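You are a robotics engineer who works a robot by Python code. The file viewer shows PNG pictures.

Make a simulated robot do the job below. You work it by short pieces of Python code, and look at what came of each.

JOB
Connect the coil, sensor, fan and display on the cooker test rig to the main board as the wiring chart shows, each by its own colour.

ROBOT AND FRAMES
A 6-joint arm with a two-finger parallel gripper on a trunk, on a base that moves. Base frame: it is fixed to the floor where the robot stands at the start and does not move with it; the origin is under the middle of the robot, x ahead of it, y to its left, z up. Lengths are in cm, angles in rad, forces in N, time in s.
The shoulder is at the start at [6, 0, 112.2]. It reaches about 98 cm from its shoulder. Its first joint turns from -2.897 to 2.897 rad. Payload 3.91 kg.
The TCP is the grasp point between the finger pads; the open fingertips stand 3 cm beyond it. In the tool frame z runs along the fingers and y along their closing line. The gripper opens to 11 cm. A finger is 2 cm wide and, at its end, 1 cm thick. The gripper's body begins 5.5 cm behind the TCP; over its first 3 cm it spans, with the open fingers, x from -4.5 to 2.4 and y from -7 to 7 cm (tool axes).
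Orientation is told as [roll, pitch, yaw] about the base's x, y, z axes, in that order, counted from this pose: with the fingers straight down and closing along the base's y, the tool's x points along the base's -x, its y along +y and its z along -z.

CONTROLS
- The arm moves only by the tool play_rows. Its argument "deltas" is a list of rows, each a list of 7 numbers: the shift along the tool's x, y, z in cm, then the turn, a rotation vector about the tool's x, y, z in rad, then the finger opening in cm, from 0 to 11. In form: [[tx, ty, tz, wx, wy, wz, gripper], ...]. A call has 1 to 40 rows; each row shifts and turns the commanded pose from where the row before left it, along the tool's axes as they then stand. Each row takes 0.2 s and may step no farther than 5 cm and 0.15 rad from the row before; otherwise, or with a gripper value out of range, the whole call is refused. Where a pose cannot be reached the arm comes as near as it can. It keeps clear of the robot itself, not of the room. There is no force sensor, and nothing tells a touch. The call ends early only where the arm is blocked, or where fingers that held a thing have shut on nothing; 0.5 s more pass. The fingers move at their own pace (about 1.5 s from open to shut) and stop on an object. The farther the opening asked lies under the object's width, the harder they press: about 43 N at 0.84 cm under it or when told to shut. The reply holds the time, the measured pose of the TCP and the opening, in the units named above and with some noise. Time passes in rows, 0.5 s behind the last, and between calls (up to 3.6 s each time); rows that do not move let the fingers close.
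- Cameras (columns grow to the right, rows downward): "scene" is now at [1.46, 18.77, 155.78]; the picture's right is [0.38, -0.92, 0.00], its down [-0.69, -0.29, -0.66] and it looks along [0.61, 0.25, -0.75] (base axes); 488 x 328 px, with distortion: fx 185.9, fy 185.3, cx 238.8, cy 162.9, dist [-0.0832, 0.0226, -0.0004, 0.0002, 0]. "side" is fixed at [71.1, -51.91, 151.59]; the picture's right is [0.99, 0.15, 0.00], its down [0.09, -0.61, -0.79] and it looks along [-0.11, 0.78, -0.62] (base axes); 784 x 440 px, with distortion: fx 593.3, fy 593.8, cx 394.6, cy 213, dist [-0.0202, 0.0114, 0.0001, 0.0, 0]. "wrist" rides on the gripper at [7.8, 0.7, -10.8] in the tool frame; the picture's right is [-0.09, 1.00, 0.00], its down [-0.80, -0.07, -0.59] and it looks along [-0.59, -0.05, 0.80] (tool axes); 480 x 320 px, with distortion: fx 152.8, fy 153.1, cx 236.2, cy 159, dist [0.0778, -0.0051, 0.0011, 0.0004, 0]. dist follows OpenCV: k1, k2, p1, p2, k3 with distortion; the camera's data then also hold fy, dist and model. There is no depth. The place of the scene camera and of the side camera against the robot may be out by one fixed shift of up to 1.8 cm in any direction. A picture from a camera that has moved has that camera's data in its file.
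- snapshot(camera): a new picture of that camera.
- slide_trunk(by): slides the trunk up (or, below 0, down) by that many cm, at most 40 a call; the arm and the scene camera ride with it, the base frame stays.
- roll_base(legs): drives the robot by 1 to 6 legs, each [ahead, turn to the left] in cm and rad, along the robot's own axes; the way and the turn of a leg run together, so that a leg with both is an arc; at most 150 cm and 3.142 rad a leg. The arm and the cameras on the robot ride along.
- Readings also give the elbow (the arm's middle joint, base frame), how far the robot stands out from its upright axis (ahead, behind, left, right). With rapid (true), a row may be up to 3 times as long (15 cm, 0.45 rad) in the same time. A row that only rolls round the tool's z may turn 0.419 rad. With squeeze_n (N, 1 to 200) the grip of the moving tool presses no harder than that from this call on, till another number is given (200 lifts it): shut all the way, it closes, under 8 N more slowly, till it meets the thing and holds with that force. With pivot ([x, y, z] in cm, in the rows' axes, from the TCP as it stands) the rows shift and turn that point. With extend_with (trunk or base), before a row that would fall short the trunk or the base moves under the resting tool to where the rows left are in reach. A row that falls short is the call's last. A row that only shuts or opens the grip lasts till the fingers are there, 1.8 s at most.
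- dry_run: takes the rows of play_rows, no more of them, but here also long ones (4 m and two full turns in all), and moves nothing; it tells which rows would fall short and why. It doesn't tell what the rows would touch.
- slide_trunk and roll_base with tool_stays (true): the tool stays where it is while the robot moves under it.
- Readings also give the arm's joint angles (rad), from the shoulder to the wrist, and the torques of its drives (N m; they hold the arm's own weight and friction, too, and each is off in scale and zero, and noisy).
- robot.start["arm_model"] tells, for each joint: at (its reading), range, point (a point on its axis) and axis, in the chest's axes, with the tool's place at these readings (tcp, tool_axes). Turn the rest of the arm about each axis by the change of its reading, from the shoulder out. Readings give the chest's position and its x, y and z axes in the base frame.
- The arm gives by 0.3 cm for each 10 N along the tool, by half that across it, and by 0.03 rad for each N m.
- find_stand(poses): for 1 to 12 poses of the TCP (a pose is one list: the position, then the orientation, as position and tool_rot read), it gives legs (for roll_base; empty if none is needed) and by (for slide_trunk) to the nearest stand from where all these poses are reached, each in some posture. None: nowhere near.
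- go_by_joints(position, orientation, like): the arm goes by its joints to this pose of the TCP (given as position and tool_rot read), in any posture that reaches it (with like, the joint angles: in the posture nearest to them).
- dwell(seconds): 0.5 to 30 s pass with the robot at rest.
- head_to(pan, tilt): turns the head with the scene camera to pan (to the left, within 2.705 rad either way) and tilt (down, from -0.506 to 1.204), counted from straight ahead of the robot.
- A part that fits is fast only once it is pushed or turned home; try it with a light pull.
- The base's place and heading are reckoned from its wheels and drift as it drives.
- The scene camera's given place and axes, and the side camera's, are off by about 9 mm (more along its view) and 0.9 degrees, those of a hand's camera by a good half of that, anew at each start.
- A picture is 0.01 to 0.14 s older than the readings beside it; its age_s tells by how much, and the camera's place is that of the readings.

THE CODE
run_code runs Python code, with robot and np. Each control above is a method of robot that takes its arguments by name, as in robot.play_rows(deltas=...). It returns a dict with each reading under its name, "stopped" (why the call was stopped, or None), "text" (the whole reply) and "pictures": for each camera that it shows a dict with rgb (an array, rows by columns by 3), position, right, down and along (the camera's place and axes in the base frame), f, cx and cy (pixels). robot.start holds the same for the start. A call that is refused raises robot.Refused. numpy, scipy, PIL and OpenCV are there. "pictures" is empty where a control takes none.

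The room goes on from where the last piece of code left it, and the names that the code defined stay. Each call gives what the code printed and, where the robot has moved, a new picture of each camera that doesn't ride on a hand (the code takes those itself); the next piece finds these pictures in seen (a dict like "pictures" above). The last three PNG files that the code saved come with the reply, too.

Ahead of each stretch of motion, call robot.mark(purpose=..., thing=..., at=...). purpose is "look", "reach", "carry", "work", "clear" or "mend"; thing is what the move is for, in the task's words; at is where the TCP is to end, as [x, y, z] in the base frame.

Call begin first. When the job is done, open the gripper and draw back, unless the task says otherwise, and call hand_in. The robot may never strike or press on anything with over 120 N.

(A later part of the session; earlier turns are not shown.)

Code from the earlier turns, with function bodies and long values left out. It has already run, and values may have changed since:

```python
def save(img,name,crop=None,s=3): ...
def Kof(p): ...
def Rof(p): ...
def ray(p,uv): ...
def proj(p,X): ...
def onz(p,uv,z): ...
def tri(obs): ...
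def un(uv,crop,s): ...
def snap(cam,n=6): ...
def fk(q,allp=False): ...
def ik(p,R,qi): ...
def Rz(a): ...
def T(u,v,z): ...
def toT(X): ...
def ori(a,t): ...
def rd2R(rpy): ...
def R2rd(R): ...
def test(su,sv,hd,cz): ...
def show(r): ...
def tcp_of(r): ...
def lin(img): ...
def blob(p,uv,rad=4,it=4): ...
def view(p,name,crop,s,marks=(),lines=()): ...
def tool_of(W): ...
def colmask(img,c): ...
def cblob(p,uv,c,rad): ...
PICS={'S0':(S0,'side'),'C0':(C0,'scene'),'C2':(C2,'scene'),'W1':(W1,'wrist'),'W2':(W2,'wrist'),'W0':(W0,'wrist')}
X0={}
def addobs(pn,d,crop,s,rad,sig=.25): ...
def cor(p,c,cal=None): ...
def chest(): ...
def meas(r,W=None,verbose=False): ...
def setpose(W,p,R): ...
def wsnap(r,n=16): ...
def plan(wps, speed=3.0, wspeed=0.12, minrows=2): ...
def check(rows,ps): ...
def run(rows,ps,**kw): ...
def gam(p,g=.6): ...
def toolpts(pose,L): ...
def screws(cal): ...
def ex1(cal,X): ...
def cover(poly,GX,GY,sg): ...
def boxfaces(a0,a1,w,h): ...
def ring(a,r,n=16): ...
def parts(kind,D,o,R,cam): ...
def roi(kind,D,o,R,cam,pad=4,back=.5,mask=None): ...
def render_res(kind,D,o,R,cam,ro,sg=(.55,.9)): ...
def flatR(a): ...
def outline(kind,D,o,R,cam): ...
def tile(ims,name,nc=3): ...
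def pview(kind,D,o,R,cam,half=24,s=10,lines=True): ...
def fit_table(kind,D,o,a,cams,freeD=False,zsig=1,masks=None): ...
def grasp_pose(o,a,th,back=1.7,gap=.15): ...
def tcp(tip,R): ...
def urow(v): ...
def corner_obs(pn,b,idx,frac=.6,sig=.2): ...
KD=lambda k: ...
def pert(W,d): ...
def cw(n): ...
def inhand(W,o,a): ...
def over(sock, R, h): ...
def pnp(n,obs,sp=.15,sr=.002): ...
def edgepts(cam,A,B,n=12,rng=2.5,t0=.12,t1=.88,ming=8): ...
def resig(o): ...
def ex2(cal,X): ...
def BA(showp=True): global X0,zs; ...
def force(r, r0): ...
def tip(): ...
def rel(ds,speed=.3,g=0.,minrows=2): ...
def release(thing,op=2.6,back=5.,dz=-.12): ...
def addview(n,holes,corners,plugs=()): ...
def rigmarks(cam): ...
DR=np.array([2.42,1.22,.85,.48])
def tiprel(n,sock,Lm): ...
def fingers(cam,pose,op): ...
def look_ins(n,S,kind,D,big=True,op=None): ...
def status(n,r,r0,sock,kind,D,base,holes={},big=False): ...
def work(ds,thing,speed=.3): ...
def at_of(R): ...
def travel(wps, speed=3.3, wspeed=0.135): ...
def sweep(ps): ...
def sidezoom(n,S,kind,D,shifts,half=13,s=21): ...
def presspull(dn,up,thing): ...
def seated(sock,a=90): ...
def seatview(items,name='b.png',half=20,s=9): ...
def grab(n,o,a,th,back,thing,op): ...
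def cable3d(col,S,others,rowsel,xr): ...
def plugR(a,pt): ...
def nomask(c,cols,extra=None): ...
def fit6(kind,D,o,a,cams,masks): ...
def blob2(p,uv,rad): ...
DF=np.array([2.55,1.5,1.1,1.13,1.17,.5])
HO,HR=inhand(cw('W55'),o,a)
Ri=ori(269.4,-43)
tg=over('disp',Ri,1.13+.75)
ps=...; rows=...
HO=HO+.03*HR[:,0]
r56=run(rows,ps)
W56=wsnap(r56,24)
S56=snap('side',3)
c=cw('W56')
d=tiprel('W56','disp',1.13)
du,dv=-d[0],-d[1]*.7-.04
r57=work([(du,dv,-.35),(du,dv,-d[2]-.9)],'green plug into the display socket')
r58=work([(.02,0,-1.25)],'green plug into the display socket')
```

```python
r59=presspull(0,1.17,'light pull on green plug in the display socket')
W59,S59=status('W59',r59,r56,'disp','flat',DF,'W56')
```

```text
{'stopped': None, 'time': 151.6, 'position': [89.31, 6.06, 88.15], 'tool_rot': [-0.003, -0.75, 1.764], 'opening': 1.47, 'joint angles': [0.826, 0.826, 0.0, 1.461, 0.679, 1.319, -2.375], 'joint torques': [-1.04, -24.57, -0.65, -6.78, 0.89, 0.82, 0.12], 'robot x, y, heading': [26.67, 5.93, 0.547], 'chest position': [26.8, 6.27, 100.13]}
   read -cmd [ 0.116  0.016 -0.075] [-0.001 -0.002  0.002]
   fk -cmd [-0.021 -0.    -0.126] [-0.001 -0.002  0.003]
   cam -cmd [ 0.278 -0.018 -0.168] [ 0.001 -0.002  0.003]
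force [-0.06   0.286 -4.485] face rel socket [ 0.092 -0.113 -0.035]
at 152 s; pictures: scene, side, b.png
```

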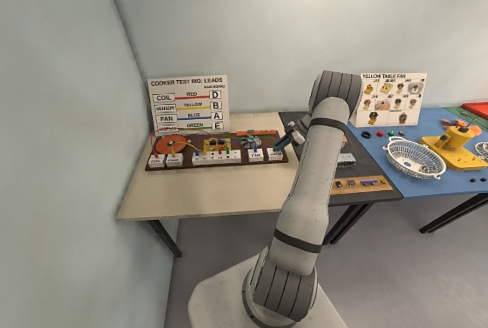

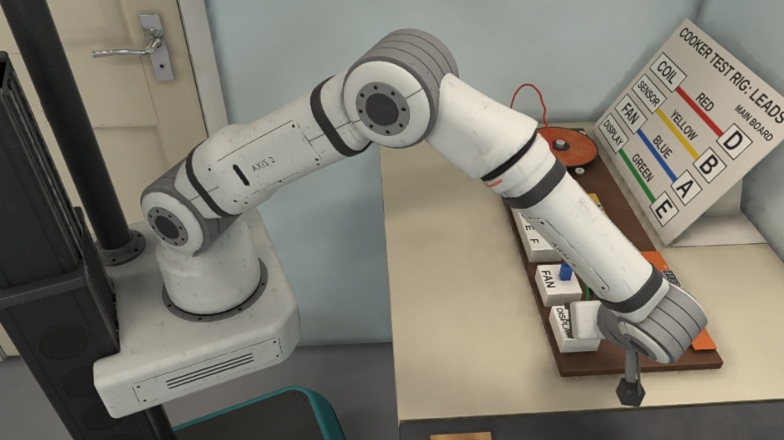

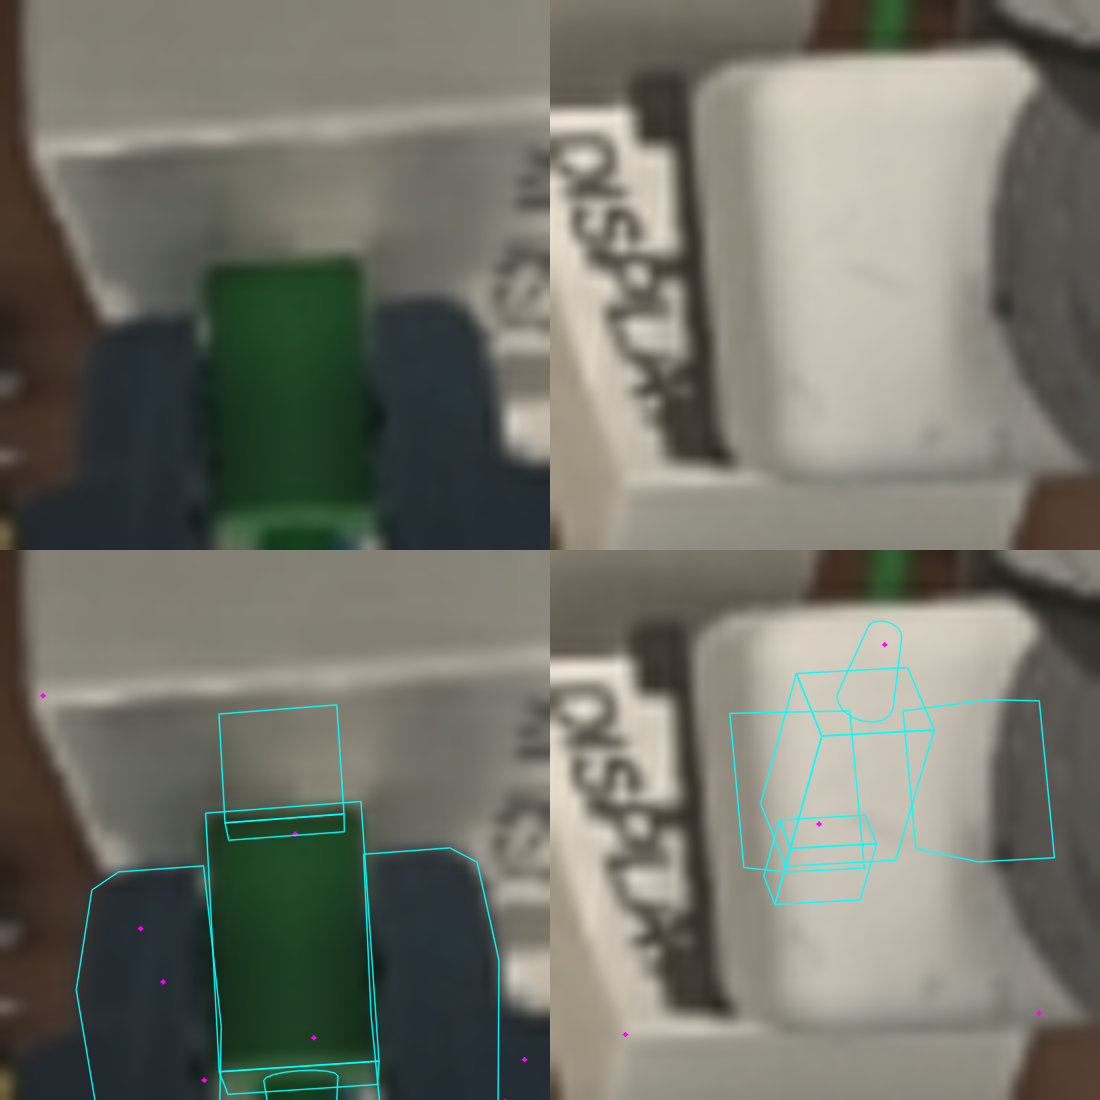

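```python
r60=release('green plug in the display socket',2.8,4.5,-.12)
W60=wsnap(r60,12);PICS['W60']=(W60,'wrist')
rows,ps=travel([(T(81,-12,95),258,-27,5.),(T(67,-6,101),225,0,9.)],3.2,.11);check(rows,ps);sweep(ps)
robot.mark(purpose='clear',thing='cooker test rig',at=list(map(float,ps[-1][0])))
r61=run(rows,ps)
W61=wsnap(r61,16);S61=snap('side',3);C61=snap('scene',3);PICS['W61']=(W61,'wrist');s=cor(S61,'side')
ims=[]
for grp in(['coil','sensor','A','B'],['D','E','fan','disp']):
    for l in(False,True):
        ims+=[pview(*(('flat',DF) if k in('A','E','fan','disp') else('round',DR)),*seated(k,89.4),s,20,8,l) for k in grp]
tile(ims,'b.png',4)
tile([view(S61,None,(470,70,650,370),4),view(C61,None,(140,70,300,190),5)],'a.png',2)
```

```text
{'stopped': None, 'time': 153.5, 'position': [89.86, 3.25, 91.56], 'tool_rot': [-0.004, -0.754, 1.765], 'opening': 2.86, 'joint angles': [0.867, 0.812, 0.0, 1.382, 0.649, 1.415, -2.344], 'joint torques': [-0.75, -21.77, -0.57, -5.62, 0.45, 0.46, 0.04], 'robot x, y, heading': [26.67, 5.93, 0.547], 'chest position': [26.77, 6.27, 100.17]}
   read -cmd [0.129 0.221 0.164] [ 0.003 -0.003  0.002]
   fk -cmd [0.097 0.126 0.112] [ 0.003 -0.002  0.004]
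   cam -cmd [0.23  0.189 0.088] [ 0.003 -0.003  0.001]
rows 13 max dq [0.04 0.11 0.   0.11 0.08 0.08 0.17] min [ 0.6  -0.06  0.    1.38 -0.    0.98 -2.34] max [ 0.87  0.81  0.    2.17  0.65  1.42 -1.04]
every row is in reach
hand sweep min [ 57.949 -35.001  88.996] max [ 94.243   0.5   127.023]
{'stopped': None, 'time': 156.5, 'position': [66.84, 7.31, 104.03], 'tool_rot': [0.001, -0.003, 0.984], 'opening': 9.01, 'joint angles': [0.609, -0.059, 0.0, 2.171, 0.002, 1.03, -1.044], 'joint torques': [-0.03, -6.8, -0.84, -6.68, 0.03, 0.06, -0.01], 'robot x, y, heading': [26.67, 5.93, 0.547], 'chest position': [26.75, 6.27, 100.17]}
   read -cmd [-0.04  -0.115  0.03 ] [ 0.003 -0.001 -0.001]
   fk -cmd [-0.044 -0.141  0.036] [ 0.002 -0.    -0.002]
   cam -cmd [ 0.123 -0.169  0.135] [ 0.002 -0.001 -0.001]
at 156 s; pictures: scene, side, b.png, a.png
```

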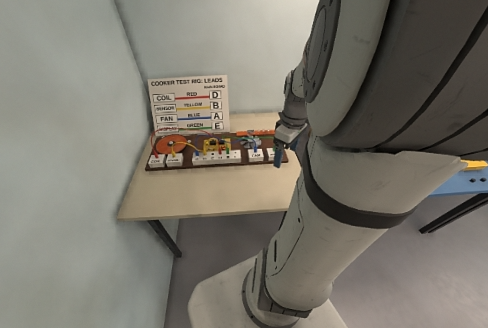

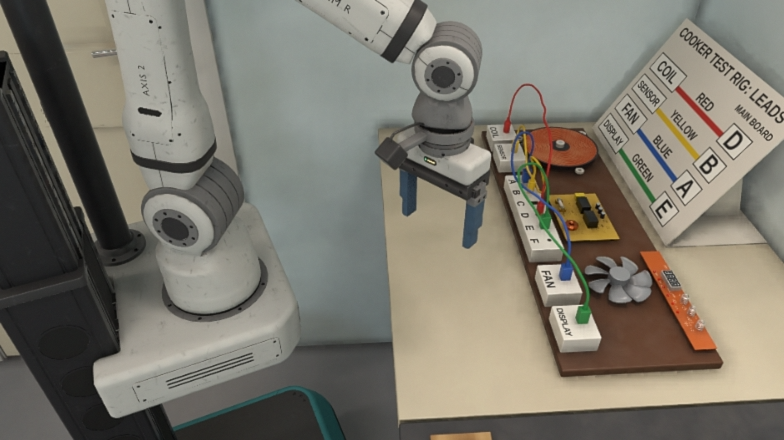

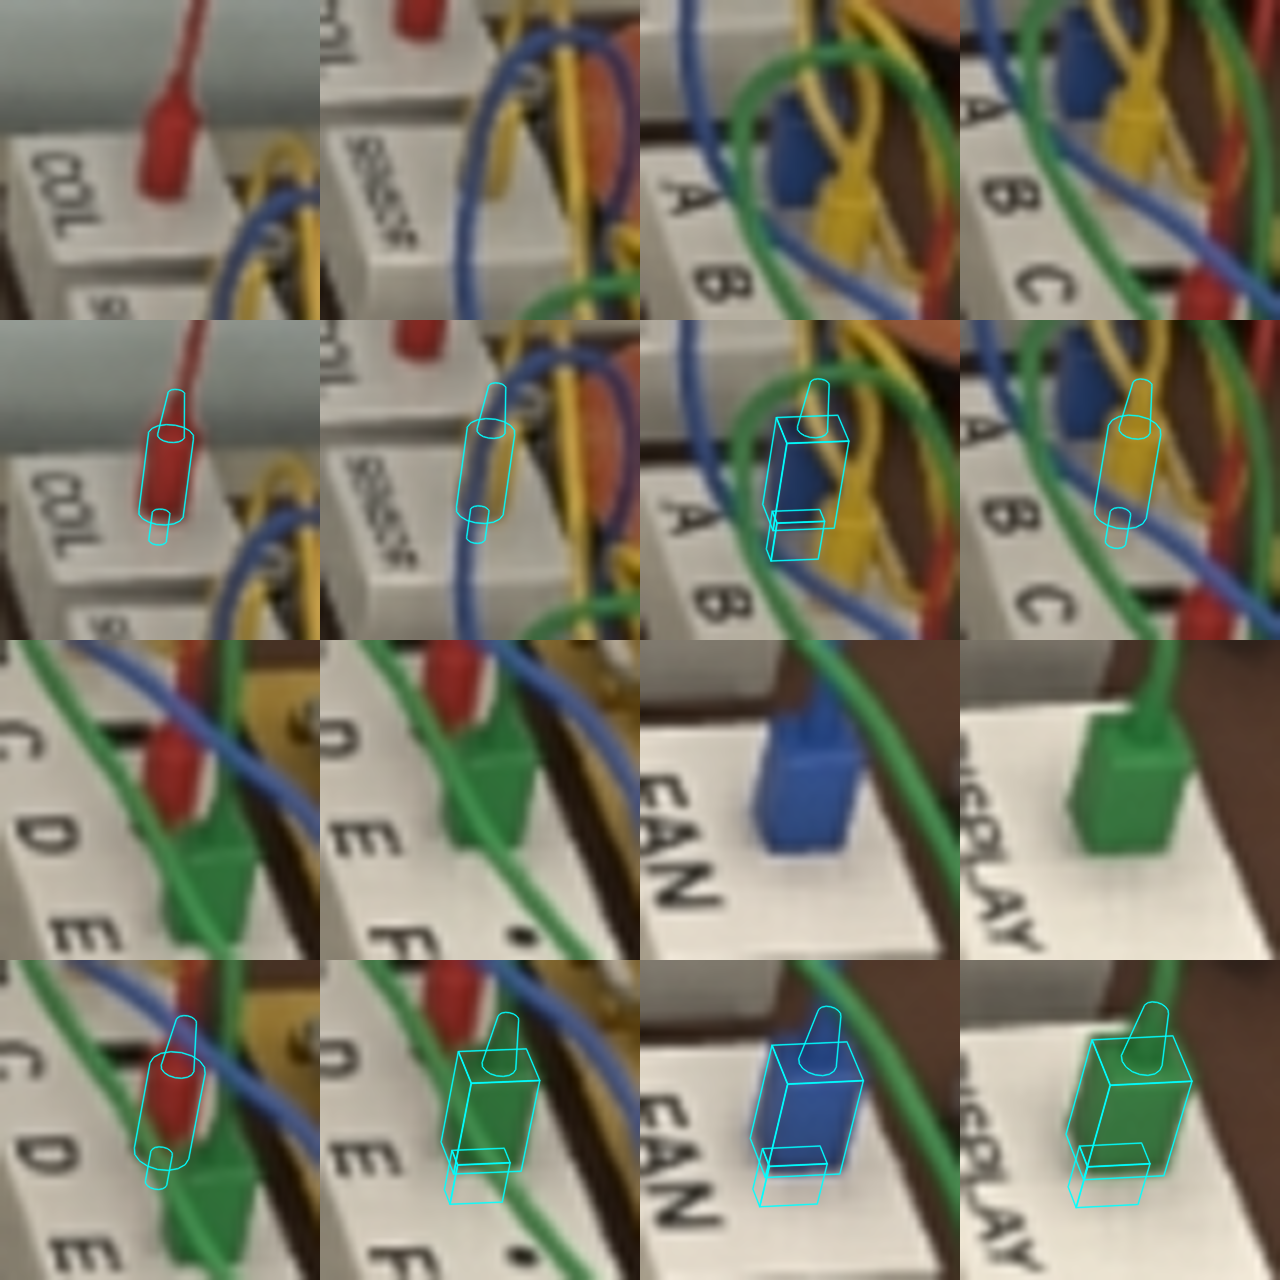

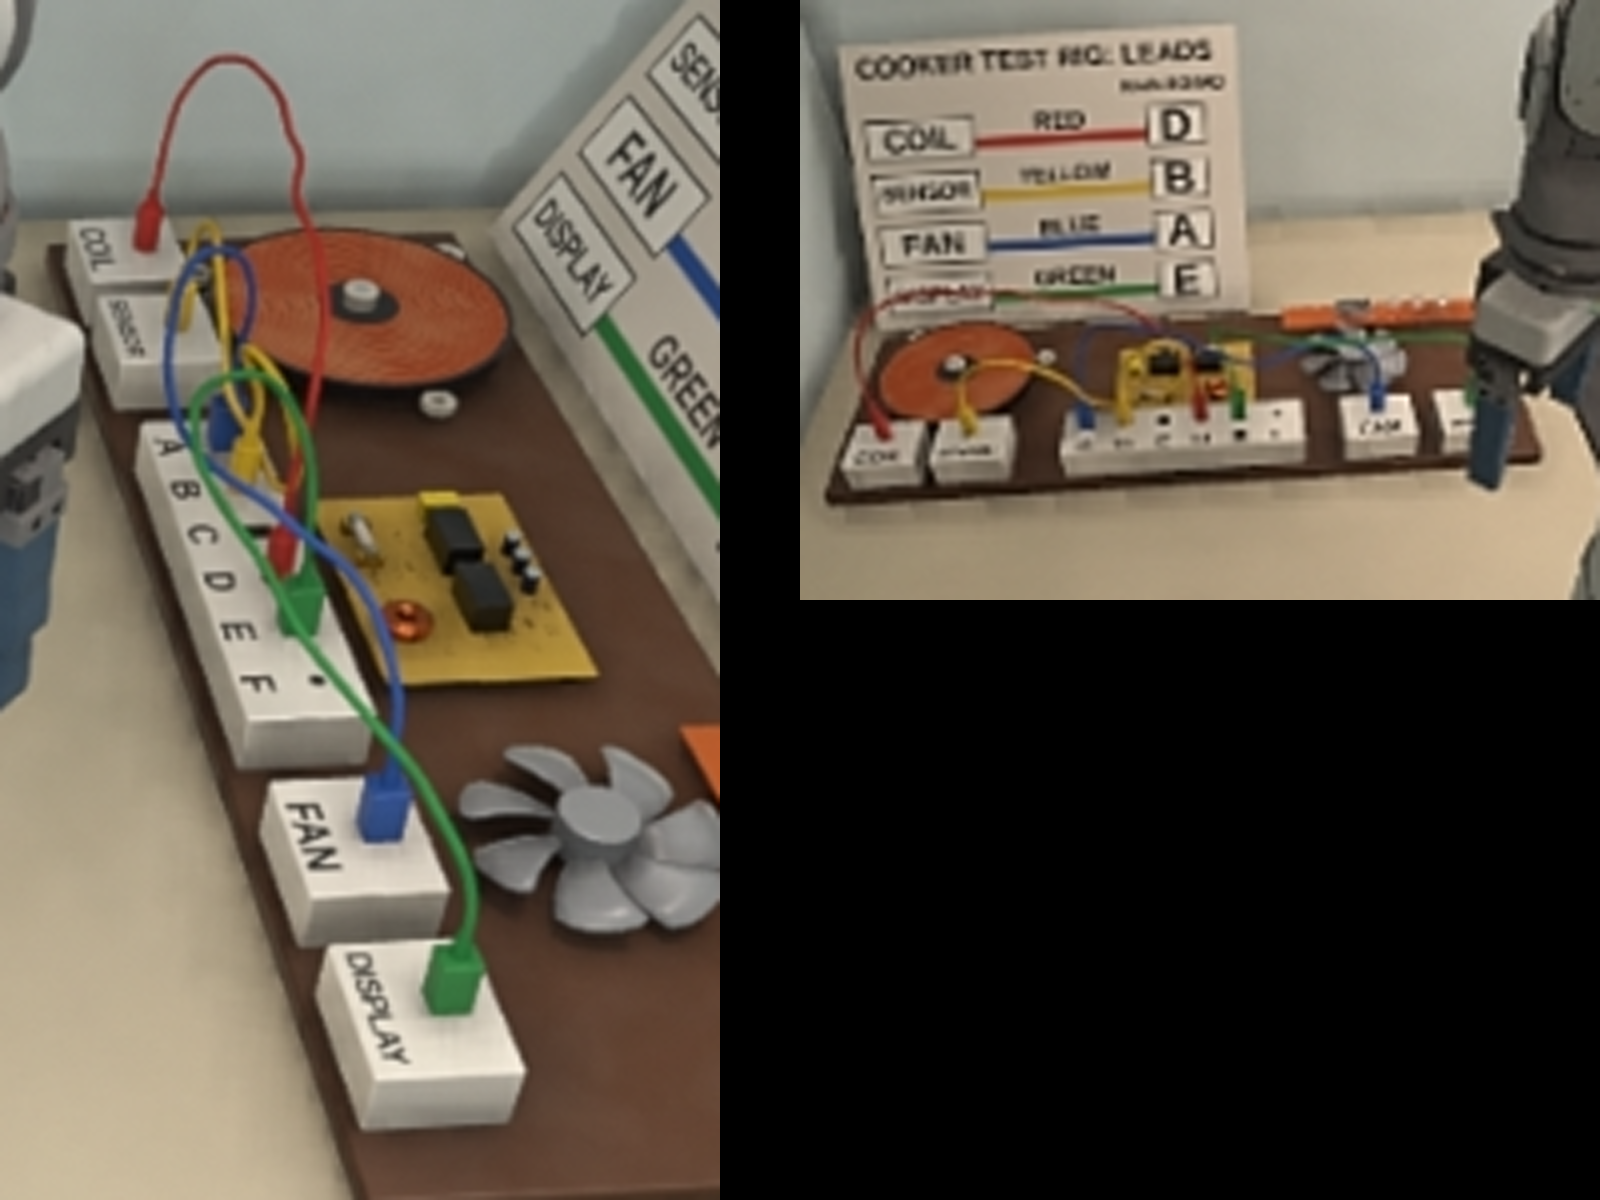

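Request:
hand_in()

```text
Handed in.
```

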